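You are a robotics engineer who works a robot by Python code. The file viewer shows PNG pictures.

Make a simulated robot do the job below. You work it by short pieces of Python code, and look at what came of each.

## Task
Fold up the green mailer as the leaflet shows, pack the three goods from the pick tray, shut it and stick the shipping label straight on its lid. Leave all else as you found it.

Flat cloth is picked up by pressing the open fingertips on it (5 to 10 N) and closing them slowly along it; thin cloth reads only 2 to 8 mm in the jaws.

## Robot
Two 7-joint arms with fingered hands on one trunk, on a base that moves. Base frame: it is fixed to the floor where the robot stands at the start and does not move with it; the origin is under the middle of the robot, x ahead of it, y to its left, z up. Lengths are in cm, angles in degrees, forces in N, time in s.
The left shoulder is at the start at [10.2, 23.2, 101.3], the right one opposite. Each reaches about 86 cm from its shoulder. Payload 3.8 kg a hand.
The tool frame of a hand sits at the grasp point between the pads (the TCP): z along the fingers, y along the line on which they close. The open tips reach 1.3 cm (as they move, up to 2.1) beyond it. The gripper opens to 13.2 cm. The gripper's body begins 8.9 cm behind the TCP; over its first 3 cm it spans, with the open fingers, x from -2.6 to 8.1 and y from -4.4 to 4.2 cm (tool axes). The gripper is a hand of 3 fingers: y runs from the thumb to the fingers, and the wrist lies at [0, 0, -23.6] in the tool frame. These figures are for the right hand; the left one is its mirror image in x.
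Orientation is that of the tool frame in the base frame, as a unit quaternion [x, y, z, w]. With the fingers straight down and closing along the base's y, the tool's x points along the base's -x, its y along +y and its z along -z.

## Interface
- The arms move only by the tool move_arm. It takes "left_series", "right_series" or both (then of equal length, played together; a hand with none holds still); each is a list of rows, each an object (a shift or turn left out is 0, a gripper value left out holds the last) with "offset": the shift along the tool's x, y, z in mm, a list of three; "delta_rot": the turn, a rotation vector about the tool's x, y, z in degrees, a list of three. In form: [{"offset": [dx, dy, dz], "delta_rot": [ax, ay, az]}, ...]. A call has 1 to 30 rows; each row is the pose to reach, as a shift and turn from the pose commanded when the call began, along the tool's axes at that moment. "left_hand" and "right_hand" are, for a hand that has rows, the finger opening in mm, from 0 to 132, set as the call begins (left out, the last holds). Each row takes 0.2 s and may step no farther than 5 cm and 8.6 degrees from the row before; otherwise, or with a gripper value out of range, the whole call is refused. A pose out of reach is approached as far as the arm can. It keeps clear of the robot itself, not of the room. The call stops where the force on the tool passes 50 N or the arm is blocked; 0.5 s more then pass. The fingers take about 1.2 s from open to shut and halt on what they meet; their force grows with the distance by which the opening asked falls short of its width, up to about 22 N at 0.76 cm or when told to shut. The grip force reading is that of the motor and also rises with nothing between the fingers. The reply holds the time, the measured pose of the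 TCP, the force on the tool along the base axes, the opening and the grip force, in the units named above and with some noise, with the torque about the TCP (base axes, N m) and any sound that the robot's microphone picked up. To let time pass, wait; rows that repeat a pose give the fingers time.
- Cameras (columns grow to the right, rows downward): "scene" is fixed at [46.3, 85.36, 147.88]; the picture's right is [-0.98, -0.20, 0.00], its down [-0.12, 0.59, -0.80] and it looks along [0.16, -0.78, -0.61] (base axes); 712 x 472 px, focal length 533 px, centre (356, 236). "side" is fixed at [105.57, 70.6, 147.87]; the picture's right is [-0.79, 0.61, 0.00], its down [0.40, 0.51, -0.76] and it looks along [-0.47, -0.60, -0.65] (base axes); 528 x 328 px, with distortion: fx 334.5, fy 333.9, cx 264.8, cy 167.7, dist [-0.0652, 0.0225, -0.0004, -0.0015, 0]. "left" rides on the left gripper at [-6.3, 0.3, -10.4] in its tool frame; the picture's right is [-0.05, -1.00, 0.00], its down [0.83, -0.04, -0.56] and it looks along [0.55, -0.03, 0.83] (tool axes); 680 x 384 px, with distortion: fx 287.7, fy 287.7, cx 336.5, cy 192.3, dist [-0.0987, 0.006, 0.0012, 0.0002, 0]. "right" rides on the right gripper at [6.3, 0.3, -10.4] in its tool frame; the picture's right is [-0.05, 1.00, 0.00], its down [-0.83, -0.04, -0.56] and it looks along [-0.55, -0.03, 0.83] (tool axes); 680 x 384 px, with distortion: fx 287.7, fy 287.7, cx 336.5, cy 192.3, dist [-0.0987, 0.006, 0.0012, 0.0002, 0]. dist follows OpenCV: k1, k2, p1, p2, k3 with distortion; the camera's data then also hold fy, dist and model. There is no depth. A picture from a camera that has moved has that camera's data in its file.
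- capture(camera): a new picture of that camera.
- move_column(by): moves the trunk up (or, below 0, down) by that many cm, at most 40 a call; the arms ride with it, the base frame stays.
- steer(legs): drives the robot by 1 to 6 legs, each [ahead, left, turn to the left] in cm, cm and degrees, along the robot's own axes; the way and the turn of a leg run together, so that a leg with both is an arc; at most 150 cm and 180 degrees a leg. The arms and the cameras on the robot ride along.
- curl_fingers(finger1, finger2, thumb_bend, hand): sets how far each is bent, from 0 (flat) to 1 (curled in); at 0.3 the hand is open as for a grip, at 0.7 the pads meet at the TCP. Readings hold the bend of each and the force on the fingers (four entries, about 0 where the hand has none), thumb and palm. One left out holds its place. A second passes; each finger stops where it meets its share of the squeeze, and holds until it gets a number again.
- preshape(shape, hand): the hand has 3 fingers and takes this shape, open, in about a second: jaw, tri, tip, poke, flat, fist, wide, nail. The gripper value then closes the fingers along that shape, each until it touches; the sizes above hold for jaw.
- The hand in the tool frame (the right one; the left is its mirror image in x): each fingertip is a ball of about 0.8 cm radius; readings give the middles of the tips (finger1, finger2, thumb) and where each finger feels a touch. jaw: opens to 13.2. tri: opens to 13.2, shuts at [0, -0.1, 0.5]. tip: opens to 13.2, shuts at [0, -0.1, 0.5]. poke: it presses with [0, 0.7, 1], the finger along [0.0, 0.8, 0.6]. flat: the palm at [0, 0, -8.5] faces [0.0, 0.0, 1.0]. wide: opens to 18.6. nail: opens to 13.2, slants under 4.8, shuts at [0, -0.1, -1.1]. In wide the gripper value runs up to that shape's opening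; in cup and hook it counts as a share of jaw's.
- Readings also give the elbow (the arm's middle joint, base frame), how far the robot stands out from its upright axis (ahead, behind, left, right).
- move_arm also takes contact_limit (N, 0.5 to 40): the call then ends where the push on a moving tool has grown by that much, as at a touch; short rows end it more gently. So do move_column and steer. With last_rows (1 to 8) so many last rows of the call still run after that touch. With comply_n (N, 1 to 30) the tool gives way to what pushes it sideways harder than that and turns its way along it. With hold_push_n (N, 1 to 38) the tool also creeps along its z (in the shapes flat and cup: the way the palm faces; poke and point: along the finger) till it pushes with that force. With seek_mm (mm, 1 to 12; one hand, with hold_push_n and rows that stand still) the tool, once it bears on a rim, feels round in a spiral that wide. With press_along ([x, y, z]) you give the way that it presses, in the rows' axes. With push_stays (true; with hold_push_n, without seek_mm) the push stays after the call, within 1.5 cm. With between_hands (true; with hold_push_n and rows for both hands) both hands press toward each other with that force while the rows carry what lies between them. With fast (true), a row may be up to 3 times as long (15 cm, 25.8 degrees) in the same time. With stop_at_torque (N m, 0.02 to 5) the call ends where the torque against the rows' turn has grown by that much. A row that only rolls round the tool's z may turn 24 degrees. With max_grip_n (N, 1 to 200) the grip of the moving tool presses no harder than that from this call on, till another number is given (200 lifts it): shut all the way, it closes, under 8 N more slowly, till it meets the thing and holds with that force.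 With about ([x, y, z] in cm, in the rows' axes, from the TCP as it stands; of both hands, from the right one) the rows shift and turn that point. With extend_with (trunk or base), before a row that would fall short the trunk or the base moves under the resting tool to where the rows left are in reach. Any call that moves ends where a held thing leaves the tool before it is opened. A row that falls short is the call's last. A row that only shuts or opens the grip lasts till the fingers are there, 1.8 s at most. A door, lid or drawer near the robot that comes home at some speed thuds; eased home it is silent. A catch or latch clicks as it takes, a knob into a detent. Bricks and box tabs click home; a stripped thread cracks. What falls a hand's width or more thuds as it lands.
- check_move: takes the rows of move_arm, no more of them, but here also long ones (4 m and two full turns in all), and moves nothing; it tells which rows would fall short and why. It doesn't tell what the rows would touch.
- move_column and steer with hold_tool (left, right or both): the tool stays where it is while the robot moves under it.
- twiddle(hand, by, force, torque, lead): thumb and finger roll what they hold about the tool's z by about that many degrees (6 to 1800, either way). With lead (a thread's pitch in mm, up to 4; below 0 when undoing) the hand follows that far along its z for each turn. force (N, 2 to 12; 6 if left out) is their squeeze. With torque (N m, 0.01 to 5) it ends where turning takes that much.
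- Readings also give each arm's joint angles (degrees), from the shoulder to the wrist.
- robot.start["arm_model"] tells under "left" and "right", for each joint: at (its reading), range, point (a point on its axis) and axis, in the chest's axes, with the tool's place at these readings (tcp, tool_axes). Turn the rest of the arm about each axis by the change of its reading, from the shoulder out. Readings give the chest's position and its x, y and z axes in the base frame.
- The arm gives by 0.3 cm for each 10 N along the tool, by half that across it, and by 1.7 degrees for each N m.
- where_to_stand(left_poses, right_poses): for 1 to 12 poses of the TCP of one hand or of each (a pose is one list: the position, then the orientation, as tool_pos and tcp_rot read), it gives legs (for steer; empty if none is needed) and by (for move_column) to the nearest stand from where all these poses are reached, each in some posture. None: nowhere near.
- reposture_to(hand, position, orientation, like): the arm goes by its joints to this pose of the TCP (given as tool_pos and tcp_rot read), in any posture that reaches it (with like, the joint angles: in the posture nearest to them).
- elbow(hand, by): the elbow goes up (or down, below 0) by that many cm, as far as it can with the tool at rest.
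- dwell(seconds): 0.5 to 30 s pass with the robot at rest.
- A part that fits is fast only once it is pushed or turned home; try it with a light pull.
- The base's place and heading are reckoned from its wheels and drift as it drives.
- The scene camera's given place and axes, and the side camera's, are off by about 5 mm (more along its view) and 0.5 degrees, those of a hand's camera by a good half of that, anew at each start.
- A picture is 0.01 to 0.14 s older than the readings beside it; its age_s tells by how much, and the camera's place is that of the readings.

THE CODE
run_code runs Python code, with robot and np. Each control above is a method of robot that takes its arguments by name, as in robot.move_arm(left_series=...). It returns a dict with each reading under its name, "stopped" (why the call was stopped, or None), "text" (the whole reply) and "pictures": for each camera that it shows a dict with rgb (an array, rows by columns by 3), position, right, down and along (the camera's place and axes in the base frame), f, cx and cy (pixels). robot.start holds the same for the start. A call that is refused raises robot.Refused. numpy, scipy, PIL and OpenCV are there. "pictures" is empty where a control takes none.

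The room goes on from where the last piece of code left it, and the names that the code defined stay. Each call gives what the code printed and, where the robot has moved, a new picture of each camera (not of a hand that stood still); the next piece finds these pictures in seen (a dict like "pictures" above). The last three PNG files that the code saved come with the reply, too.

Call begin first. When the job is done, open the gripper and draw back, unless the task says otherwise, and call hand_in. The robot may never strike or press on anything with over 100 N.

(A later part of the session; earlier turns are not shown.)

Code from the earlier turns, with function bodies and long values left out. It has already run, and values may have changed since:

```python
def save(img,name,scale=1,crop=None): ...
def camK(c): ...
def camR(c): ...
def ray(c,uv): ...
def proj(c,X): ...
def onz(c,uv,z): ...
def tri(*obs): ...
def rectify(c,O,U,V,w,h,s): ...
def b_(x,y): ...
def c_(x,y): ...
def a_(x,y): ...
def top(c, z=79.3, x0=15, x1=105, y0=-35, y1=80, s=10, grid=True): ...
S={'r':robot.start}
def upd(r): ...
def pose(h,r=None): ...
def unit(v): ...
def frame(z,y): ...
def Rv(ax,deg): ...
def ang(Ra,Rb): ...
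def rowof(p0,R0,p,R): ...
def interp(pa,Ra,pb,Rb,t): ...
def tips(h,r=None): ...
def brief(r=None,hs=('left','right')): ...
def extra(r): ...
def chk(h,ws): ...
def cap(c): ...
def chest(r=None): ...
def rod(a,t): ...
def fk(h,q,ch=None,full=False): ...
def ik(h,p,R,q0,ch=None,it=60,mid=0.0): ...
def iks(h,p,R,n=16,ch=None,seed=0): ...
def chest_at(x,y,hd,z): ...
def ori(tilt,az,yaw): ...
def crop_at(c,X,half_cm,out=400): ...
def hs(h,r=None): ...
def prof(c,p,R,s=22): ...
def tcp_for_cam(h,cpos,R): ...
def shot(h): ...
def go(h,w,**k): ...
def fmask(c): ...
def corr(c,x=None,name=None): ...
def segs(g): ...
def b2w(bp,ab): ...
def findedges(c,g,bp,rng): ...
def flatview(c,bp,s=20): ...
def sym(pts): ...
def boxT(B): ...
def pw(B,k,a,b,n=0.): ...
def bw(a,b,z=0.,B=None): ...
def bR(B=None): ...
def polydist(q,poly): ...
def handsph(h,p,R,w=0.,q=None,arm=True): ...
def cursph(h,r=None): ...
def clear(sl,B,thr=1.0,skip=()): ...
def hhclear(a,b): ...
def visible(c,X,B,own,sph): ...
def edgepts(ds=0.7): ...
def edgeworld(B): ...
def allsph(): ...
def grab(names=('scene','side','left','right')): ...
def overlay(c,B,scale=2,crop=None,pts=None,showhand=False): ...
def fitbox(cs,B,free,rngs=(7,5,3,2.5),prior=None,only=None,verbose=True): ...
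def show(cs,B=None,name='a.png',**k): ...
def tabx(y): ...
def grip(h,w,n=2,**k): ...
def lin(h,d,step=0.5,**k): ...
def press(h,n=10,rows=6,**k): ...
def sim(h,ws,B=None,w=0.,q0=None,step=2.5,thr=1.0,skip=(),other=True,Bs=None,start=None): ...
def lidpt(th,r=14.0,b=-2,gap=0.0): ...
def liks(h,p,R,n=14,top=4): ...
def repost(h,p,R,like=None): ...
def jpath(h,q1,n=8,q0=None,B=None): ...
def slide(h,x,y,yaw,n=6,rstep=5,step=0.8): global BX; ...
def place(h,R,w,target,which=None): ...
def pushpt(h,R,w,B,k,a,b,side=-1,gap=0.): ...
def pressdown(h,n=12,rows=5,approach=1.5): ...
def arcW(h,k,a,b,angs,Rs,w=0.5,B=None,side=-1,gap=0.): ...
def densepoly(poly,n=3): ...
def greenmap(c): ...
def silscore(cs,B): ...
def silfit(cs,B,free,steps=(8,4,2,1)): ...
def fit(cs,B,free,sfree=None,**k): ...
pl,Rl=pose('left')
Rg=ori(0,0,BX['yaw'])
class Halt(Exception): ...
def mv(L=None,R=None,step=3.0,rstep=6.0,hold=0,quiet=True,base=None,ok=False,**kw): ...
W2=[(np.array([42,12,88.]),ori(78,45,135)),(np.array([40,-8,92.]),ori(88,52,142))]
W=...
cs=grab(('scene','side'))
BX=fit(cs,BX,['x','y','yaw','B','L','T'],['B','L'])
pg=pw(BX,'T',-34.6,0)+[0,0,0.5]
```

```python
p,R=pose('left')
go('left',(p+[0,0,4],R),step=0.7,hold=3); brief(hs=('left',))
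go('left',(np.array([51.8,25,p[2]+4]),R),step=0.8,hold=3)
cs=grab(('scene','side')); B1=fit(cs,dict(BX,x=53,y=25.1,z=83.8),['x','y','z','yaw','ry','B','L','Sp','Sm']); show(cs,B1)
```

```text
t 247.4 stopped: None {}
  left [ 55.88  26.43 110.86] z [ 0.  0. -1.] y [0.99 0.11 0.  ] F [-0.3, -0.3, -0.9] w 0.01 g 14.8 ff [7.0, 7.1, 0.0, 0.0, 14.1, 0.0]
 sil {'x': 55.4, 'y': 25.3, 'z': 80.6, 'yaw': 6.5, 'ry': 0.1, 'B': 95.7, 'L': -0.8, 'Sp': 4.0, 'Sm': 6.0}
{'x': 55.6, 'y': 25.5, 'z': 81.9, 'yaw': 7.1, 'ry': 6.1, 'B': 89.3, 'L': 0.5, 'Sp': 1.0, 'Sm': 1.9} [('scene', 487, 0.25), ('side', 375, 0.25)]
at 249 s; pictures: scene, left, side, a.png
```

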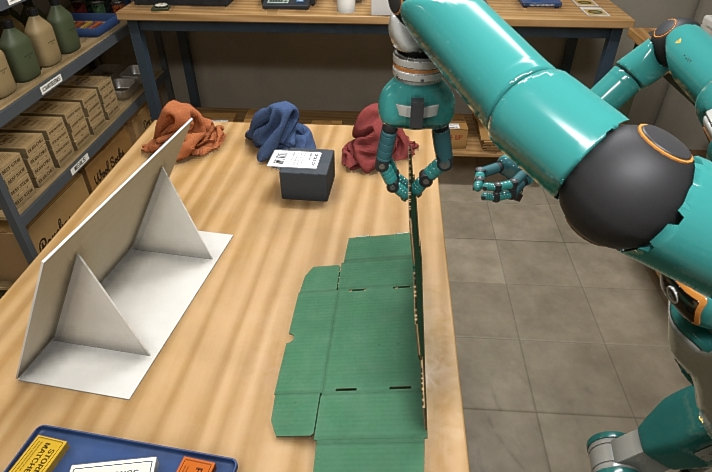

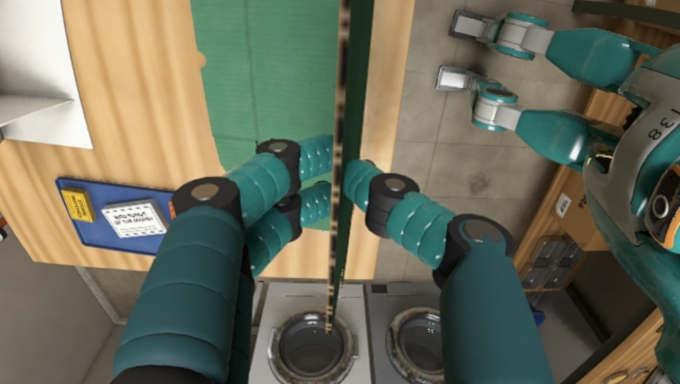

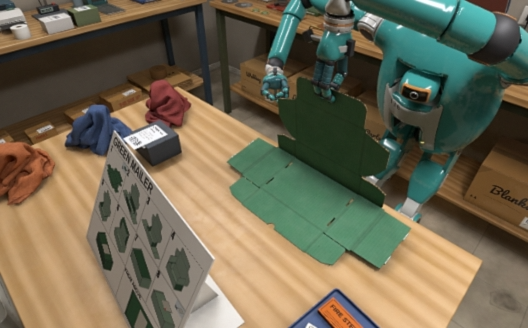

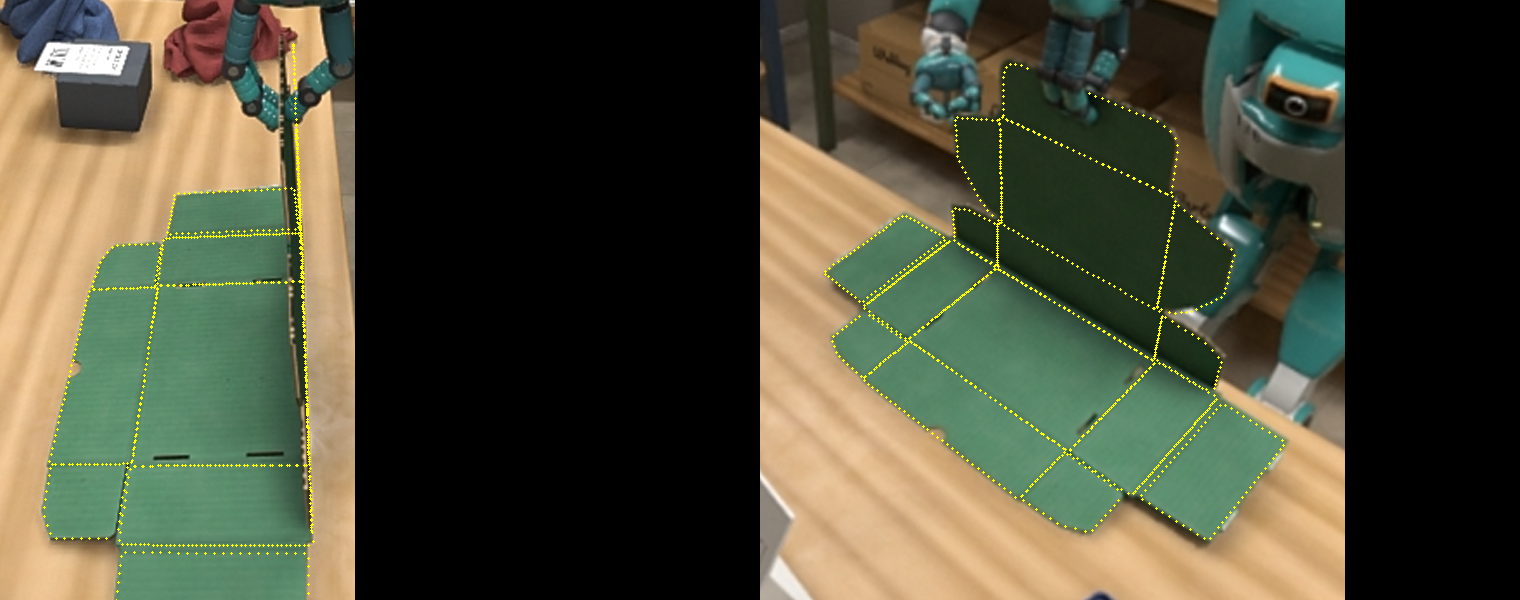

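```python
p,R=pose('left')
go('left',(p+[0,0,3.5],R),step=0.7,hold=3)
cs=grab(('scene','side')); B1=fit(cs,dict(B1,z=85,x=54,B=95),['x','y','z','yaw','ry','B','L']); print(pw(B1,'F',15.1,0),pw(B1,'Ip',0,27))
p,R=pose('left')
go('left',(np.array([52,23.5,p[2]]),ori(0,0,97)),rstep=3.5,hold=3); brief(hs=('left',))
```

```text
sil {'x': 54.4, 'y': 25.2, 'z': 84.2, 'yaw': 6.7, 'ry': 10.3, 'B': 86.8, 'L': -0.5}
{'x': 54.4, 'y': 25.5, 'z': 84.9, 'yaw': 6.8, 'ry': 13.9, 'B': 82.7, 'L': 0.1} [('scene', 544, 0.21), ('side', 481, 0.41)]
[68.98 27.21 81.22] [51.31 52.3  85.11]
t 256.9 stopped: None {}
  left [ 52.12  23.64 114.39] z [-0.    0.01 -1.  ] y [-0.12  0.99  0.01] F [-0.1, 0.3, -1.0] w 0.01 g 14.4 ff [6.7, 7.0, 0.0, 0.0, 13.5, 0.0]
at 257 s; pictures: scene, left, side
```

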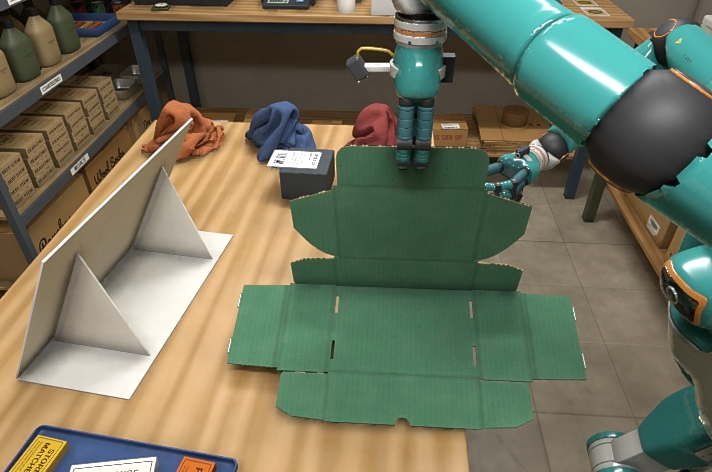

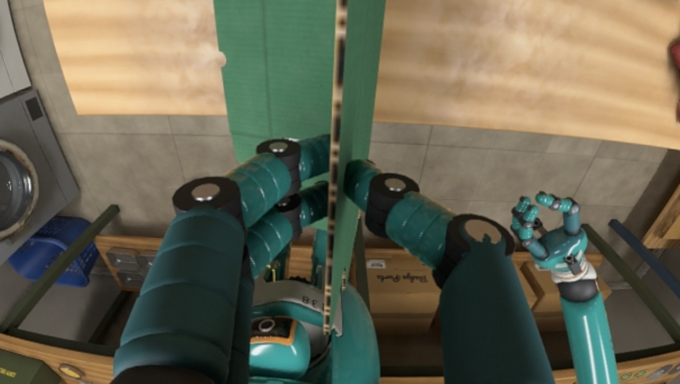

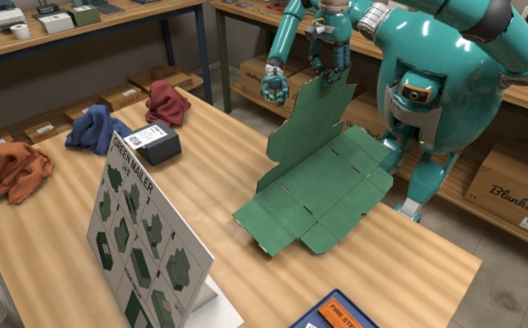

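```python
p,R=pose('left')
go('left',[(np.array([52,23,p[2]]),ori(0,0,150)),(np.array([54.5,25,p[2]]),ori(0,0,187))],rstep=4,hold=2)
go('left',(np.array([55.5,25.2,109.5]),ori(0,0,187)),step=0.8,hold=2); brief(hs=('left',))
cs=grab(('scene','side')); B1=fit(cs,dict(B1,x=52,y=24.8,z=81,yaw=187,ry=5,B=90),['x','y','z','yaw','ry','B','L']); show(cs,B1)
```

```text
t 264.2 stopped: None {}
  left [ 55.4   24.99 109.6 ] z [ 0. -0. -1.] y [-0.99 -0.12  0.  ] F [0.3, 0.6, -0.2] w 0.01 g 15.4 ff [6.7, 6.8, 0.0, 0.0, 13.5, 0.1]
 sil {'x': 51.3, 'y': 24.0, 'z': 80.5, 'yaw': 187.7, 'ry': 9.2, 'B': 91.8, 'L': -4.9}
{'x': 51.7, 'y': 24.6, 'z': 81.3, 'yaw': 187.4, 'ry': 6.6, 'B': 95.9, 'L': -5.7} [('scene', 478, 0.31), ('side', 402, 0.25)]
at 264 s; pictures: scene, left, side, a.png
```

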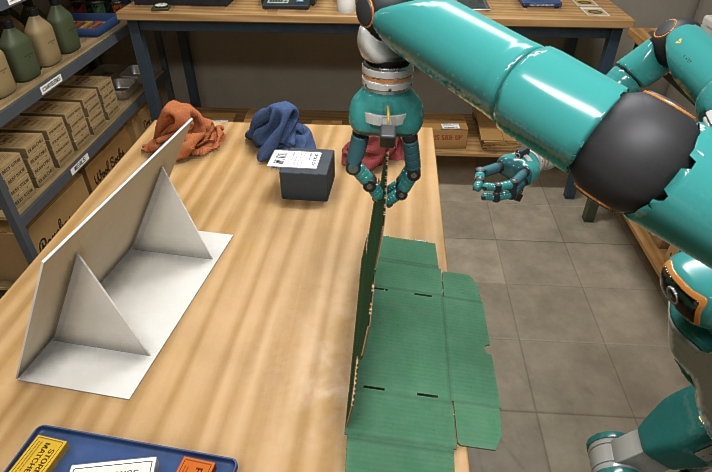

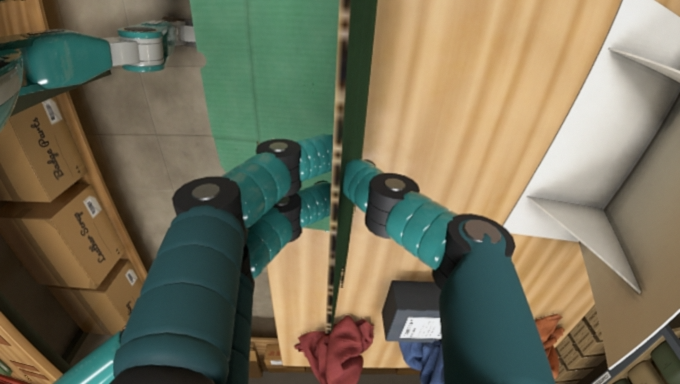

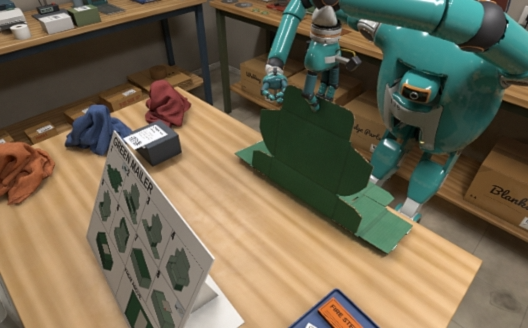

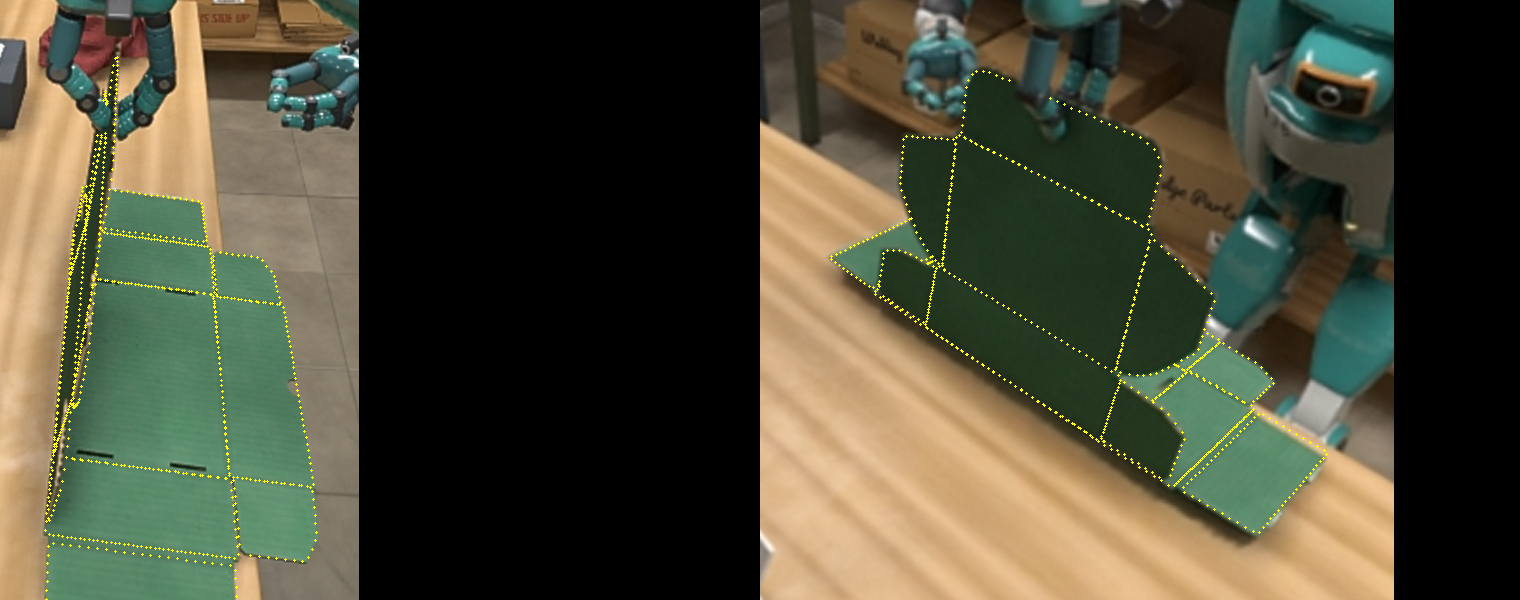

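```python
Rg=ori(0,0,187)
go('left',[(np.array([54.5,25,111.]),Rg),(np.array([51.0,25,111.]),Rg),(np.array([51.0,25,109.]),Rg),(np.array([52.5,25.2,107.6]),Rg)],step=0.7,hold=2); brief(hs=('left',))
cs=grab(('scene','side')); B1=fit(cs,dict(B1,x=48,y=24.8,z=80.3,yaw=187,ry=0,B=95,L=0),['x','y','z','yaw','ry','B','L']); show(cs,B1); print(B1['x']-tabx(B1['y']))
```

```text
t 267.6 stopped: None {}
  left [ 52.47  25.21 107.54] z [ 0. -0. -1.] y [-0.99 -0.12  0.  ] F [-0.5, 0.2, -1.4] w 0.01 g 14.9 ff [7.0, 6.6, 0.0, 0.0, 13.7, 0.1]
 sil {'x': 47.5, 'y': 24.3, 'z': 79.9, 'yaw': 187, 'ry': 0, 'B': 101.4, 'L': -8}
{'x': 47.8, 'y': 24.6, 'z': 80.3, 'yaw': 187.2, 'ry': -0.3, 'B': 101.7, 'L': -7.1} [('scene', 463, 0.36), ('side', 401, 0.26)]
5.140467456991985
at 268 s; pictures: scene, left, side, a.png
```

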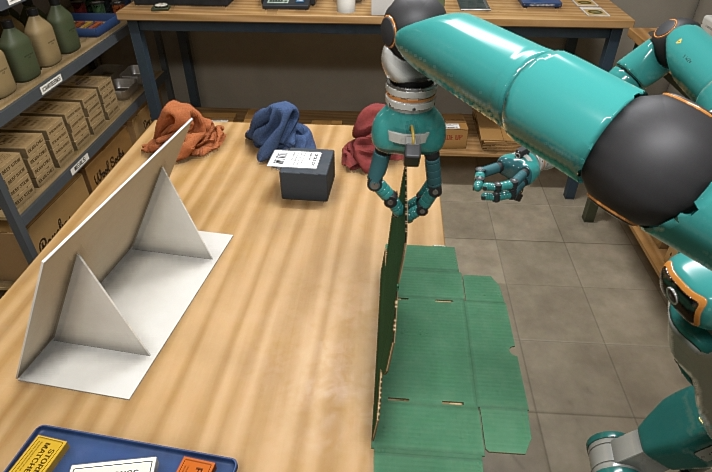

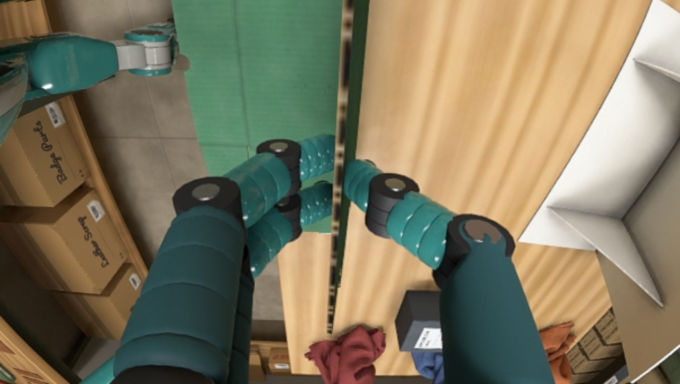

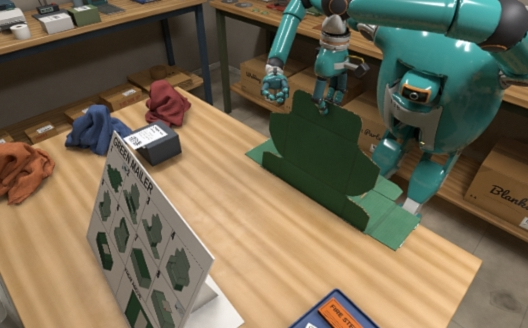

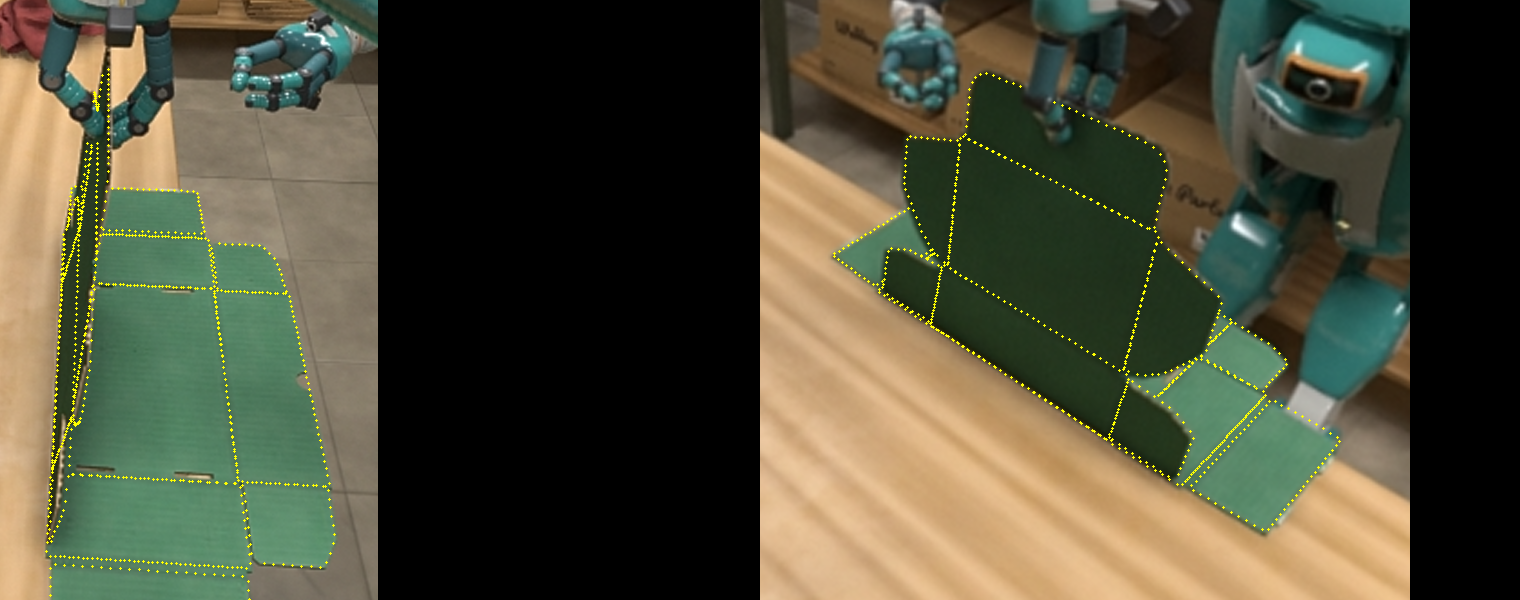

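```python
grip('left',40,max_grip_n=200)
p,R=pose('left'); go('left',(p+[0,0,6],R),step=1.5)
go('left',[(np.array([46,45,113.]),ori(10,-83,187))])
cs=grab(('scene','side','left')); BX=fit(cs,dict(B1,z=80.25,ry=0),['x','y','yaw','B','L','T']); show(cs[::2])
Rl=ori(45,-83,-83+270); pl=place('left',Rl,0.8,bw(-0.5,-5.5,0.08))
WL=[(np.array([45,48,100.]),ori(35,-83,187)),(pl+[0,4,7],Rl),(pl+[0,0,1.2],Rl)]
q=sim('left',WL,w=0.8,thr=2); sl=handsph('left',pl,Rl,0.8,q); print([(t,clear(sl,dict(BX,F=t),2,('base','table'))) for t in (110,120)])
Rs=[ori(tl,az,az+90) for tl,az in ((102,50),(102,50),(98,48),(92,45),(85,40),(78,36),(72,34),(70,34))]
Ws,Bs=arcW('right','F',13.4,0,[0,15,30,50,70,90,105,115],Rs)
pre=[(np.array([33,-2,80.]),Rs[0]),(np.array([30,8,76.]),Rs[0]),(Ws[0][0]+[0,0,-1.5],Rs[0])]
q=sim('right',pre,w=0.5,thr=2); sim('right',Ws,Bs=Bs,w=0.5,q0=q,start=pre[-1],other=sl,thr=1.2)
```

```text
sil {'x': 47.8, 'y': 24.4, 'yaw': 187.2, 'B': 100.7, 'L': -6.1, 'T': 1.7}
{'x': 47.9, 'y': 24.6, 'yaw': 187.2, 'B': 100.8, 'L': -6.5, 'T': 2.9} [('scene', 400, 0.47), ('side', 403, 0.4), ('left', 466, 0.57)]
0 [ 45.  48. 100.] err 0.0 margin 28 [108  91 -82 107 -49  62  36] {} 
1 [48.  34.5 89.3] err 0.0 margin 35 [ 94  70 -81 105 -58  40  41] {'Wm': ('thprox', -1.1), 'L': ('thmid', 0.8)} 
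2 [48.  30.5 83.5] err 0.0 margin 39 [ 91  62 -83 102 -66  33  45] {'B': ('thprox', -0.1), 'L': ('thprox', -0.4), 'EBm': ('thprox', 0.6), 'Wm': ('thprox', -0.7), 'base': ('f1tip', 1.2), 'table': ('f1tip', 1.4)} 
[(110, [('F', 'f2prox', 1.1), ('B', 'thprox', 0.2), ('L', 'thprox', 0.7), ('EFm', 'f1prox', 1.7), ('EBm', 'thprox', 0.8), ('Wm', 'palm', 0.5)]), (120, [('F', 'f2prox', -0.2), ('B', 'thprox', 0.2), ('L', 'thprox', 0.7), ('EFm', 'f1prox', 0.5), ('EBm', 'thprox', 0.8), ('Wm', 'palm', 0.5)])]
0 [33. -2. 80.] err 0.0 margin 33 [ -6  66 -29 100  24  60 -75] {} 
1 [30.  8. 76.] err 0.0 margin 41 [ -3  52 -36 103  18  50 -84] {} 
2 [35.2 22.1 76.6] err 0.0 margin 39 [  8  34 -40 104  14  30 -88] {'F': ('f2tip', 1.5)} 
0 [35.2 22.1 78.1] err 0.0 margin 36 [  7  35 -39 107  14  28 -88] {'F': ('f2tip', -0.0)} 
1 [35.2 22.1 79.6] err 0.0 margin 33 [  6  36 -38 111  14  25 -87] {'F': ('f2tip', -0.0)} 
2 [34.5 22.6 81.6] err 0.0 margin 24 [  2  34 -35 119  14  14 -90] {'F': ('f2tip', -0.0)} 
3 [35.5 22.7 83.4] err 0.0 margin 16 [  0  31 -31 127  14  -1 -91] {'F': ('thtip', -0.0)} 
4 [36.4 23.8 85.4] err 0.0 margin 8 [ -1  21 -29 135   8 -21 -92] {'F': ('thtip', -0.0)} 
5 [38.4 24.1 86.1] err 0.0 margin 5 [  2  14 -28 139   3 -38 -90] {'F': ('thtip', -0.0)} 
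6 [39.9 24.3 86.2] err 0.0 margin 4 [  7  11 -28 140   0 -51 -88] {'F': ('thtip', -0.0)} 
7 [40.9 24.4 86. ] err 0.0 margin 4 [ 11  11 -27 139   1 -55 -87] {'F': ('thtip', -0.0)}
at 272 s; pictures: scene, left, side, a.png
```

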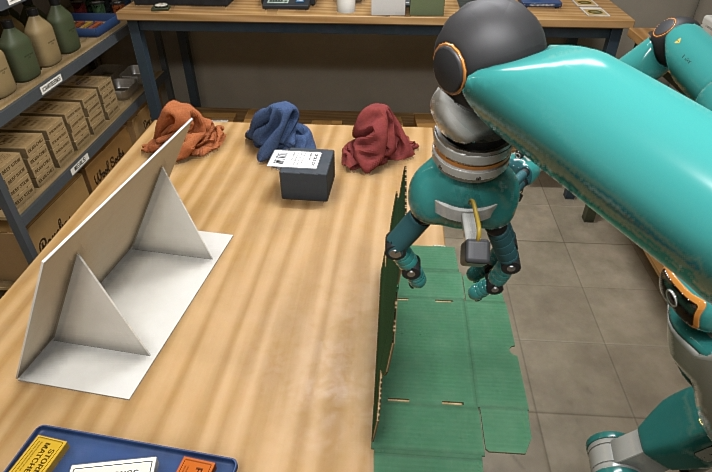

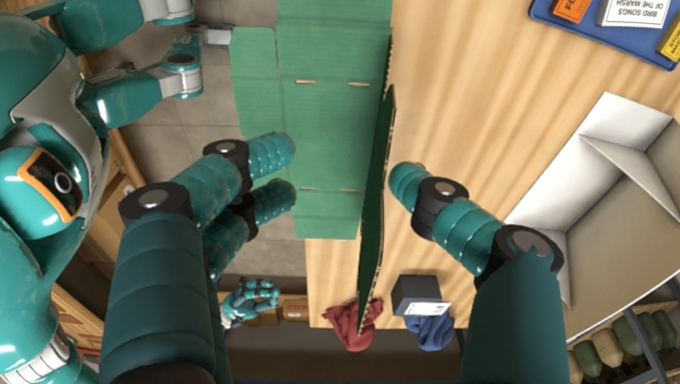

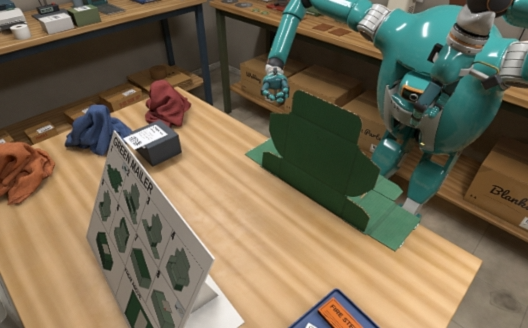

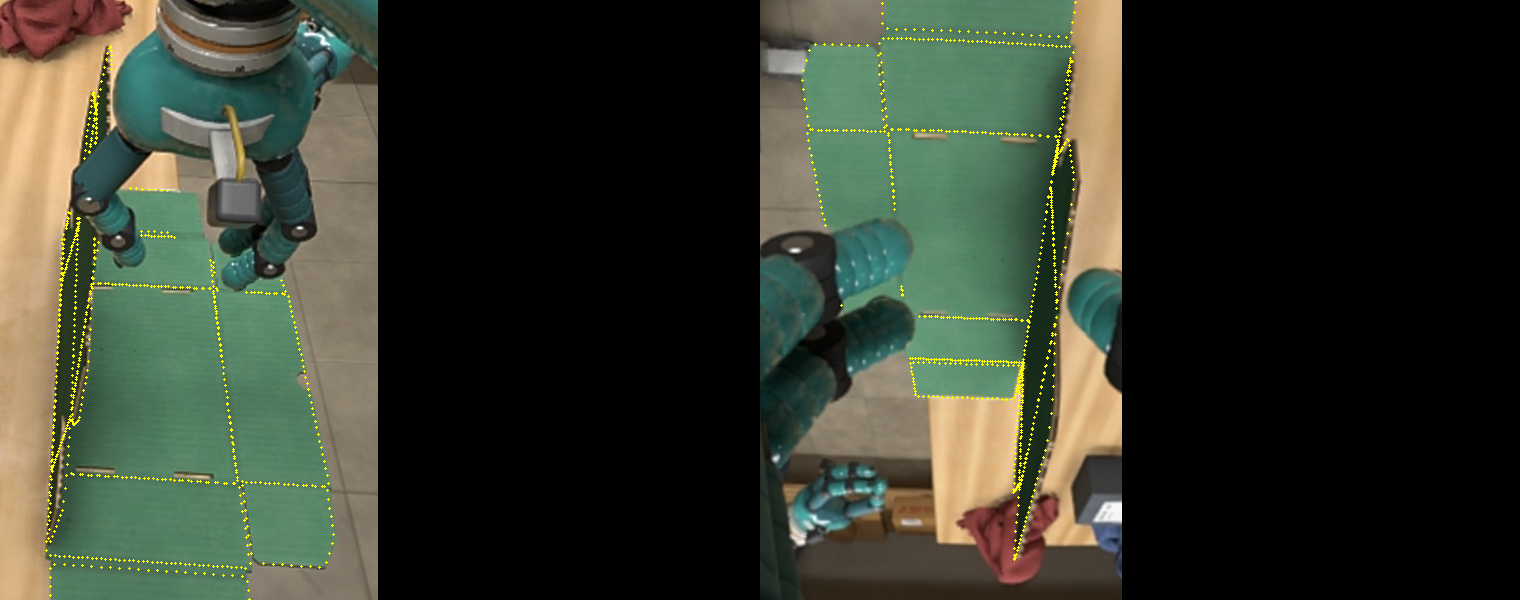

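```python
BX.update(B=96,L=0,T=0)
Rl=ori(22,-83,277); pl=place('left',Rl,2.0,bw(0.3,-4.5,0.08))
WL=[(np.array([43,46,102.]),ori(20,-83,240)),(pl+[-1.5,2,9],Rl),(pl+[0,0,1.2],Rl)]
q=sim('left',WL,w=2.0,thr=2); sl=handsph('left',pl,Rl,2.0,q); print([(t,clear(sl,dict(BX,F=t),2,('base','table'))) for t in (90,110,120)])
Rs=[ori(tl,az,az+90) for tl,az in ((102,50),(102,50),(100,48),(96,45),(92,42),(90,40),(88,40),(87,40))]
Ws,Bs=arcW('right','F',13.4,0,[0,15,30,50,70,90,103,112],Rs)
pre=[(np.array([33,-2,80.]),Rs[0]),(np.array([30,8,76.]),Rs[0]),(Ws[0][0]+[0,0,-1.5],Rs[0])]
q=sim('right',pre,w=0.5,thr=2); sim('right',Ws,Bs=Bs,w=0.5,q0=q,start=pre[-1],other=sl,thr=1.2)
print(chk('left',WL))
```

```text
0 [ 43.  46. 102.] err 0.0 margin 26 [122  85 -87 112 -59  72 107] {} 
1 [45.4 31.8 91.3] err 0.0 margin 10 [117  61 -94 109 -72  53 161] {} 
2 [46.9 29.8 83.5] err 0.0 margin 10 [111  52 -99 102 -78  45 161] {'base': ('thtip', 1.2), 'table': ('thtip', 1.4)} 
[(90, []), (110, []), (120, [('F', 'f1mid', 1.5)])]
0 [33. -2. 80.] err 0.0 margin 33 [ -6  66 -29 100  24  60 -75] {} 
1 [30.  8. 76.] err 0.0 margin 41 [ -3  52 -36 103  18  50 -84] {} 
2 [35.2 22.1 76.6] err 0.0 margin 39 [  8  34 -40 104  14  30 -88] {'F': ('f2tip', 1.5)} 
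0 [35.2 22.1 78.1] err 0.0 margin 36 [  7  35 -39 107  14  28 -88] {'F': ('f2tip', -0.0)} 
1 [35.2 22.1 79.6] err 0.0 margin 33 [  6  36 -38 111  14  25 -87] {'F': ('f2tip', -0.0)} 
2 [34.6 22.7 81.6] err 0.0 margin 26 [  3  34 -36 117  14  18 -90] {'F': ('f2tip', 0.0)} 
3 [35.5 22.8 83.3] err 0.0 margin 20 [  1  31 -32 124  14   6 -91] {'F': ('thtip', 0.0)} 
4 [36.4 23.7 85.3] err 0.0 margin 13 [  0  25 -30 130  12  -7 -93] {'F': ('thtip', -0.0)} 
5 [38.3 24.  86. ] err 0.0 margin 12 [  2  21 -28 131  10 -14 -92] {'F': ('thtip', -0.0)} 
6 [39.6 24.2 86. ] err 0.0 margin 12 [  4  21 -28 131  10 -18 -90] {'F': ('thtip', -0.0)} 
7 [40.5 24.3 85.9] err 0.0 margin 13 [  6  21 -27 131  10 -20 -89] {'F': ('thtip', -0.0)} ('thtip', 'f1mid', 3.7)
every row is in reach
left fingertips at the last pose, as now bent (base frame): [[45.8, 26.9, 84.2], [48.2, 27.2, 84.2], [46.4, 32.3, 82.1]]
at 272 s; pictures: scene, side
```

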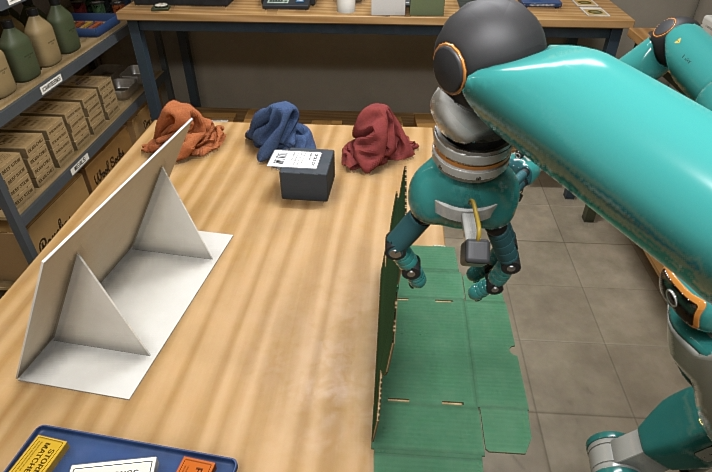

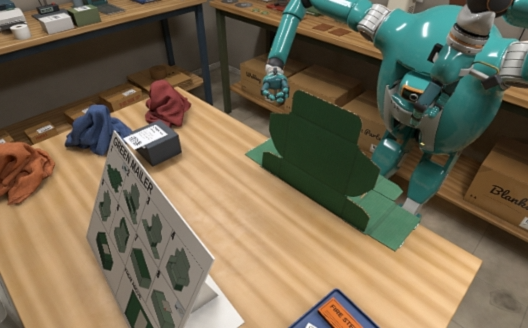

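```python
Rl=ori(0,0,277); pl=place('left',Rl,5.0,bw(0.8,-4.5,0.08))
WL=[(np.array([42,44,102.]),ori(10,-83,240)),(pl+[-2,0,9],Rl),(pl+[0,0,1.2],Rl)]
q=sim('left',WL,w=5.0,thr=2)
go('left',WL,left_hand=50,hold=2); pressdown('left',18)
go('right',pre)
go('right',Ws[:6],step=0.6,hold=2); brief()
cs=grab(); BX=fit(cs,dict(BX,F=88),['x','y','yaw','F','B','L'],['F']); show(cs)
```

```text
0 [ 42.  44. 102.] err 0.0 margin 26 [127  78 -89 113 -64  78 117] {} 
1 [44.4 30.1 90.6] err 0.0 margin 0 [ 126   44 -100  100  -73   69  171] {} 
2 [46.4 30.1 82.8] err 0.0 margin 1 [ 120   38 -105   94  -77   62  169] {'base': ('f1tip', 1.2), 'T': ('fore', 1.8), 'table': ('f1tip', 1.4)} 
left pressing: tips z [81.13 81.27 81.33] F [-2.15, 1.72, 15.86] ff [5.1, 5.7, 0.0, 0.0, 7.0, 0.0] None
t 289.0 stopped: None {}
  left [46.22 29.77 81.71] z [ 0. -0. -1.] y [ 0.12 -0.99  0.  ] F [-0.9, -0.7, 17.9] w 4.97 g 0.1 ff [3.3, 5.7, 0.1, 0.1, 8.5, 0.1]
  right [38.17 24.04 86.21] z [0.76 0.64 0.  ] y [-0.64  0.76  0.  ] F [-2.8, -0.5, -1.3] w 0.34 g 0.1 ff [0.0, 0.0, 0.1, 0.1, 3.2, 0.0]
 sil {'F': 92.0}
{'x': 48.0, 'y': 24.7, 'yaw': 187.2, 'F': 90.2, 'B': 96.0, 'L': 0.2} [('scene', 447, 0.31), ('side', 404, 0.23), ('left', 192, 0.8), ('right', 325, 1.18)]
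at 289 s; pictures: scene, right, left, side, a.png
```

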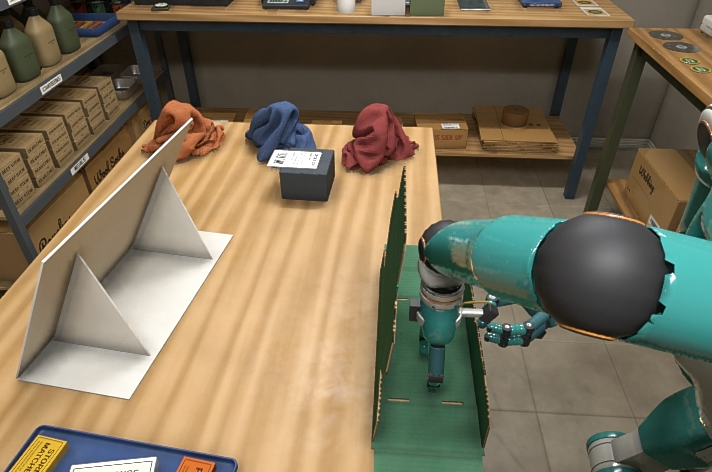

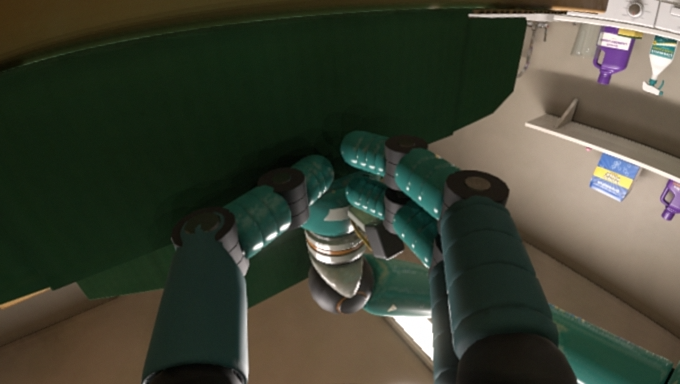

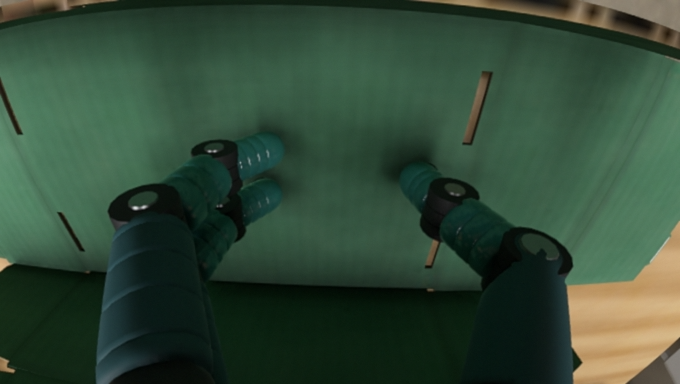

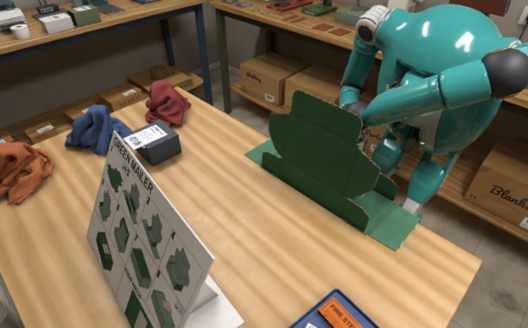

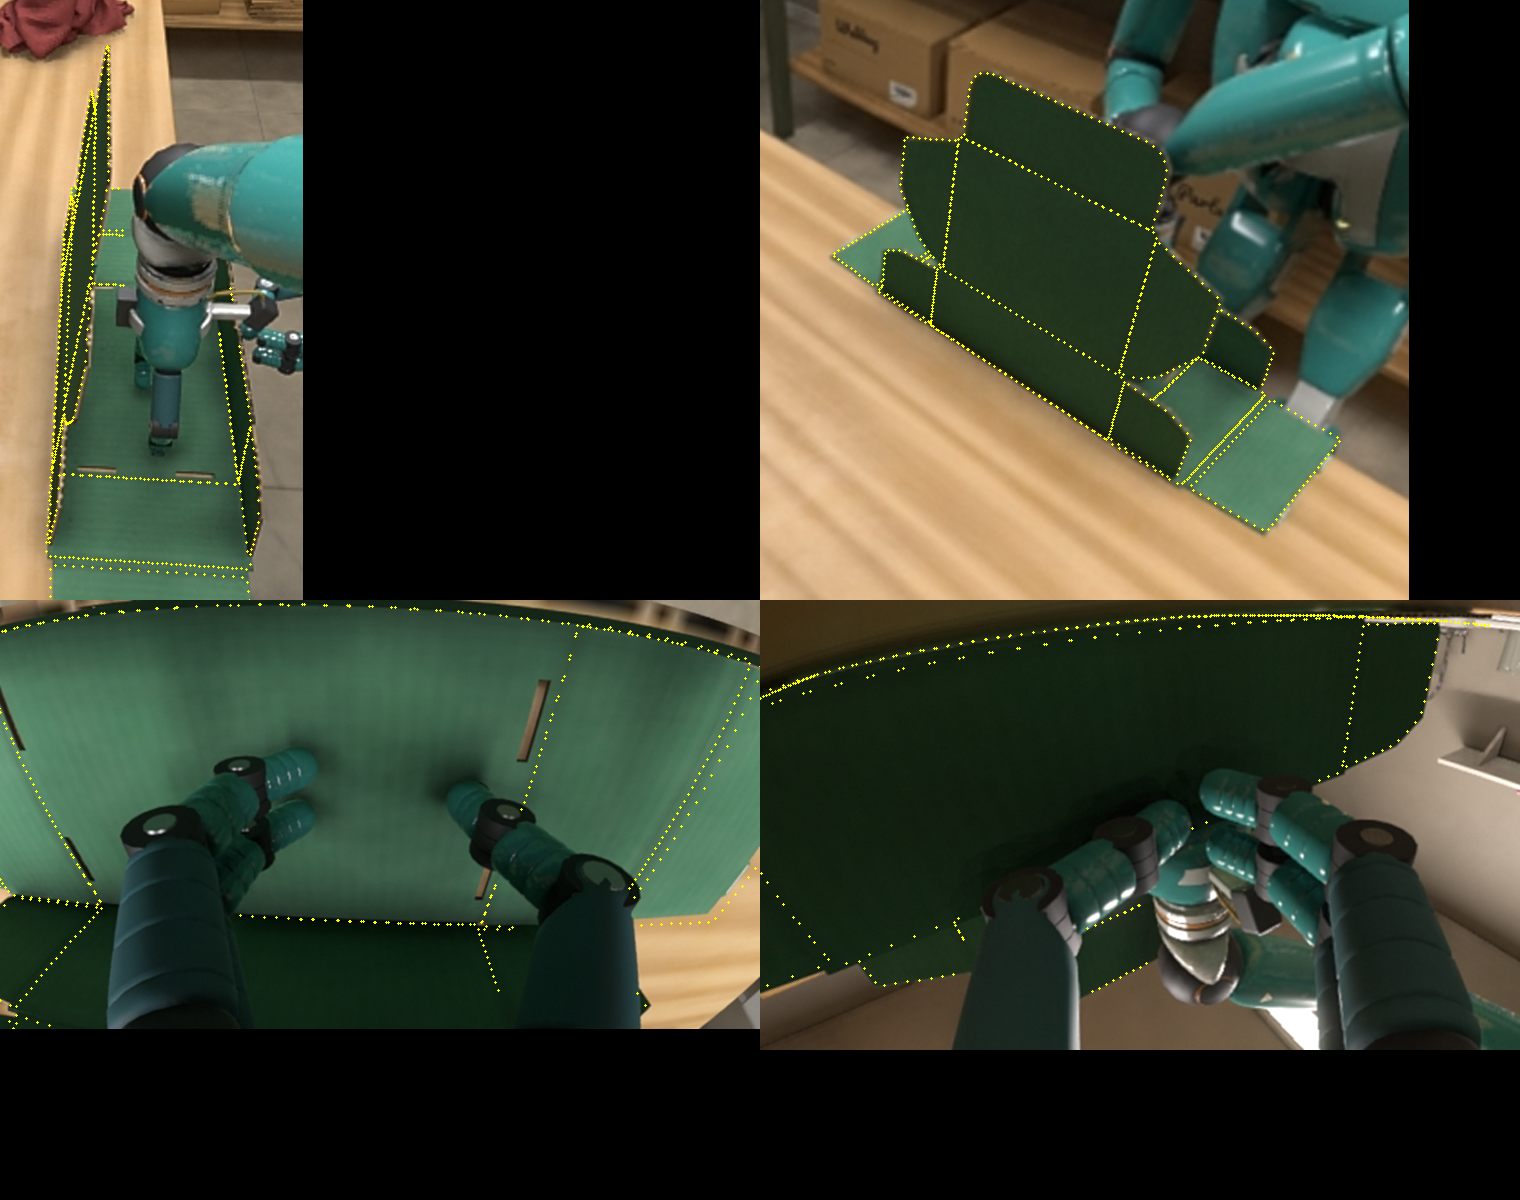

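```python
Rf=ori(88,40,130)
Ws,Bs=arcW('right','F',13.0,2.5,[70,80,90,100,106,112],Rf)
go('right',Ws[1:],step=0.5,hold=2); brief(hs=('right',))
cs=grab(('scene','side')); upd(robot.dwell(seconds=4))
go('right',Ws[:3][::-1],step=0.6,hold=2)
B1=fit(cs,dict(BX,F=111),['F'])
cs=grab(('scene','side','right')); BX=fit(cs,dict(BX,F=88),['x','y','yaw','F'],['F'])
```

```text
t 292.7 stopped: None {}
  right [40.7  21.95 85.35] z [ 0.76  0.64 -0.03] y [-0.64  0.76  0.01] F [-4.4, -0.8, 0.5] w 0.31 g 0.1 ff [0.0, 0.0, 0.0, 0.0, 4.3, 0.0]
 sil {'F': 119.0}
{'F': 115.5} [('scene', 444, 0.47), ('side', 399, 0.19)]
 sil {'F': 88}
{'x': 48.0, 'y': 24.6, 'yaw': 187.3, 'F': 86.6} [('scene', 454, 0.22), ('side', 400, 0.2), ('right', 398, 0.71)]
at 299 s; pictures: scene, right, side
```

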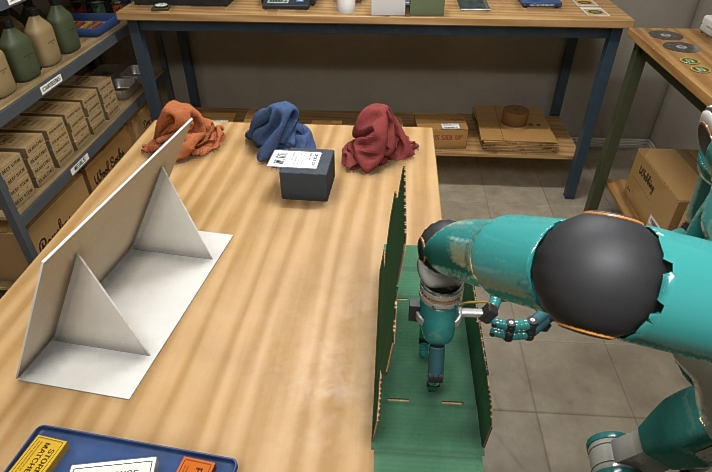

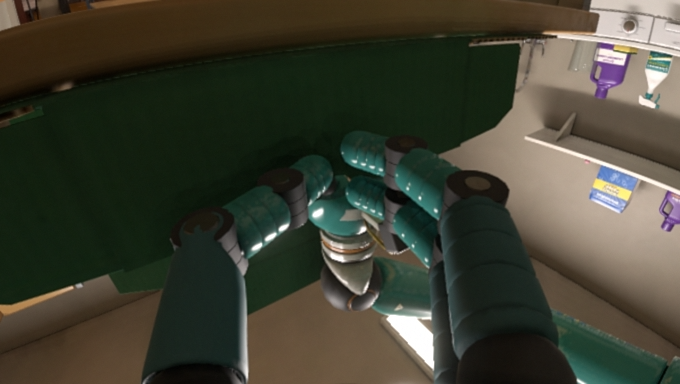

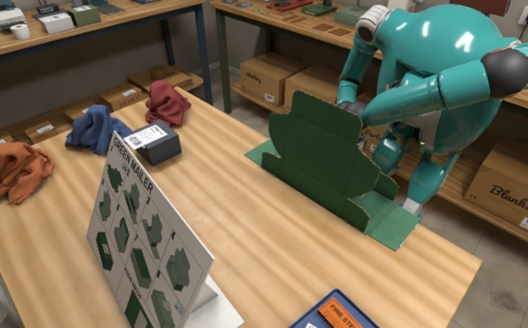

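```python
Rb=ori(55,55,145)
WB,BsB=arcW('right','B',-13.2,6.5,[100,90,80,72,66],Rb,side=+1)
pre=[(np.array([35,12,90.]),ori(80,50,140)),(np.array([40,8,95.]),ori(62,55,145)),(WB[0][0]+[-2,-2,6],Rb),(WB[0][0]+[-1,0,0],Rb)]
q=sim('right',pre,w=0.5,thr=2); q=sim('right',WB,Bs=BsB,w=0.5,q0=q,start=pre[-1],thr=1.2)
B2=dict(BX,B=88)
print('front ear')
def earW(h,k,angs,azs,tilt=55,B=None,r=5.3,z=3.8,roll=90):
    s=1 if k[-1]=='p' else -1; a=(7.67+z)*(1 if k[1]=='F' else -1)
    return arcW(h,k,a,s*(11.27+r),angs,[ori(tilt,az,az+roll) for az in azs],B=B)
WE,BsE=earW('right','EFp',[-10,20,45,70,95,118],[30,40,55,70,90,105],B=B2)
q=sim('right',WE,Bs=BsE,w=0.5,q0=q,start=WE[0],thr=1.2)
print('back ear')
WE2,BsE2=earW('right','EBp',[-10,20,45,70,95,118],[140,132,120,105,90,80],B=dict(B2,EFp=90))
q=sim('right',WE2,Bs=BsE2,w=0.5,q0=q,start=WE[-1],thr=1.2)
```

```text
0 [35. 12. 90.] err 0.0 margin 0 [ -7  62 -11 144  36  -8 -81] {'F': ('thtip', 1.9)} 
1 [40.  8. 95.] err 0.7 margin 0 [-10 105  10 139  62  -3 -68] {} 
2 [51.5 17.2 91.8] err 0.0 margin 4 [ 57  69 -38 122  66 -42 -79] {'L': ('thmid', 1.9), 'Wp': ('thprox', 1.5)} 
3 [52.5 19.2 85.8] err 0.0 margin 23 [ 54  61 -43 116  58 -38 -80] {'L': ('thprox', 1.0), 'Wp': ('thprox', 0.9), 'B': ('thprox', 1.0), 'EFp': ('cam', 1.2), 'EBp': ('thprox', 1.1)} ('f2mid', 'f2prox', 2.7)
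0 [53.5 19.2 85.8] err 0.0 margin 30 [ 56  61 -44 114  59 -38 -81] {'B': ('thprox', -0.4), 'L': ('thmid', -0.3), 'EBp': ('thprox', -0.1), 'Wp': ('thprox', -0.6)} ('f2mid', 'f2prox', 3.3)
1 [54.5 19.3 86.1] err 0.0 margin 32 [ 57  61 -44 112  61 -38 -83] {'B': ('thprox', -0.0), 'L': ('thmid', 0.1), 'EBp': ('thprox', 0.2), 'Wp': ('thprox', -0.2)} ('f2mid', 'f2prox', 3.8)
2 [55.4 19.5 86.1] err 0.0 margin 34 [ 59  60 -45 110  63 -37 -84] {'B': ('thtip', 0.0), 'L': ('thmid', 0.4), 'EBp': ('thprox', 0.5), 'Wp': ('thprox', 0.3)} 
3 [56.2 19.6 86.1] err 0.0 margin 35 [ 60  59 -45 108  64 -37 -86] {'B': ('thtip', 0.0), 'L': ('thmid', 0.7), 'EBp': ('thprox', 0.8), 'Wp': ('thprox', 0.6)} 
4 [56.8 19.6 85.9] err 0.0 margin 37 [ 61  59 -46 107  65 -37 -87] {'B': ('thtip', 0.0), 'L': ('thmid', 0.8), 'EBp': ('thprox', 1.0), 'Wp': ('thprox', 0.9)} 
front ear
0 [39.6  7.9 84.2] err 4.4 margin 0 [ 13  70 -24 144  13 -50 -39] {'EFp': ('thtip', -0.0)} 
1 [42.5  6.8 83.9] err 0.0 margin 1 [ 19  80 -26 138  27 -31 -47] {'EFp': ('f2tip', -0.0)} 
2 [45.5  7.  83.5] err 0.0 margin 12 [ 55  92 -66 125  61  -7 -78] {'EFp': ('f2tip', 0.0), 'Sp': ('f1tip', 1.0)} 
3 [47.2  9.1 83.6] err 0.0 margin 13 [ 114   81 -134  112   42   20  -56] {'EFp': ('f2tip', 0.0), 'Sp': ('f1tip', 1.2)} 
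4 [48.  11.6 83.7] err 0.0 margin 12 [ 111   72 -128   97   13   38  -34] {'EFp': ('f2tip', 0.0)} 
5 [47.7 14.  83.6] err 0.0 margin 23 [ 107   65 -119   86   -1   52  -28] {'EFp': ('f2tip', -0.0)} 
back ear
0 [61.1  9.8 83.3] err 10.5 margin 0 [  96   27 -102    2  -22  115  -46] {'EBp': ('f2mid', -0.9), 'table': ('f1tip', 1.1)} 
1 [58.4  9.  83.4] err 8.0 margin 0 [ 94  29 -98   2 -23 114 -43] {'EBp': ('f2mid', -0.2), 'Sp': ('f1tip', 0.9)} 
2 [56.1  9.3 83.5] err 2.9 margin 0 [ 92  39 -92  19 -23 101 -32] {'EBp': ('f2tip', 0.0), 'Sp': ('f1tip', 1.0)} 
3 [54.2 10.5 83.5] err 0.0 margin 32 [ 89  61 -89  63 -22  70 -17] {'EBp': ('f2tip', 0.0), 'Sp': ('f1tip', 1.1)} 
4 [53.  12.3 83.5] err 0.0 margin 57 [ 86  70 -87  84 -22  46  -6] {'EFp': ('f2mid', 0.8), 'EBp': ('f2tip', 0.0), 'Sp': ('f1tip', 1.1)} 
5 [51.7 14.6 84. ] err 0.0 margin 45 [ 87  74 -89  98 -26  28   5] {'EFp': ('f1mid', -0.7), 'EBp': ('f2tip', -0.0)}
at 299 s; pictures: none, as the robot has not moved
```

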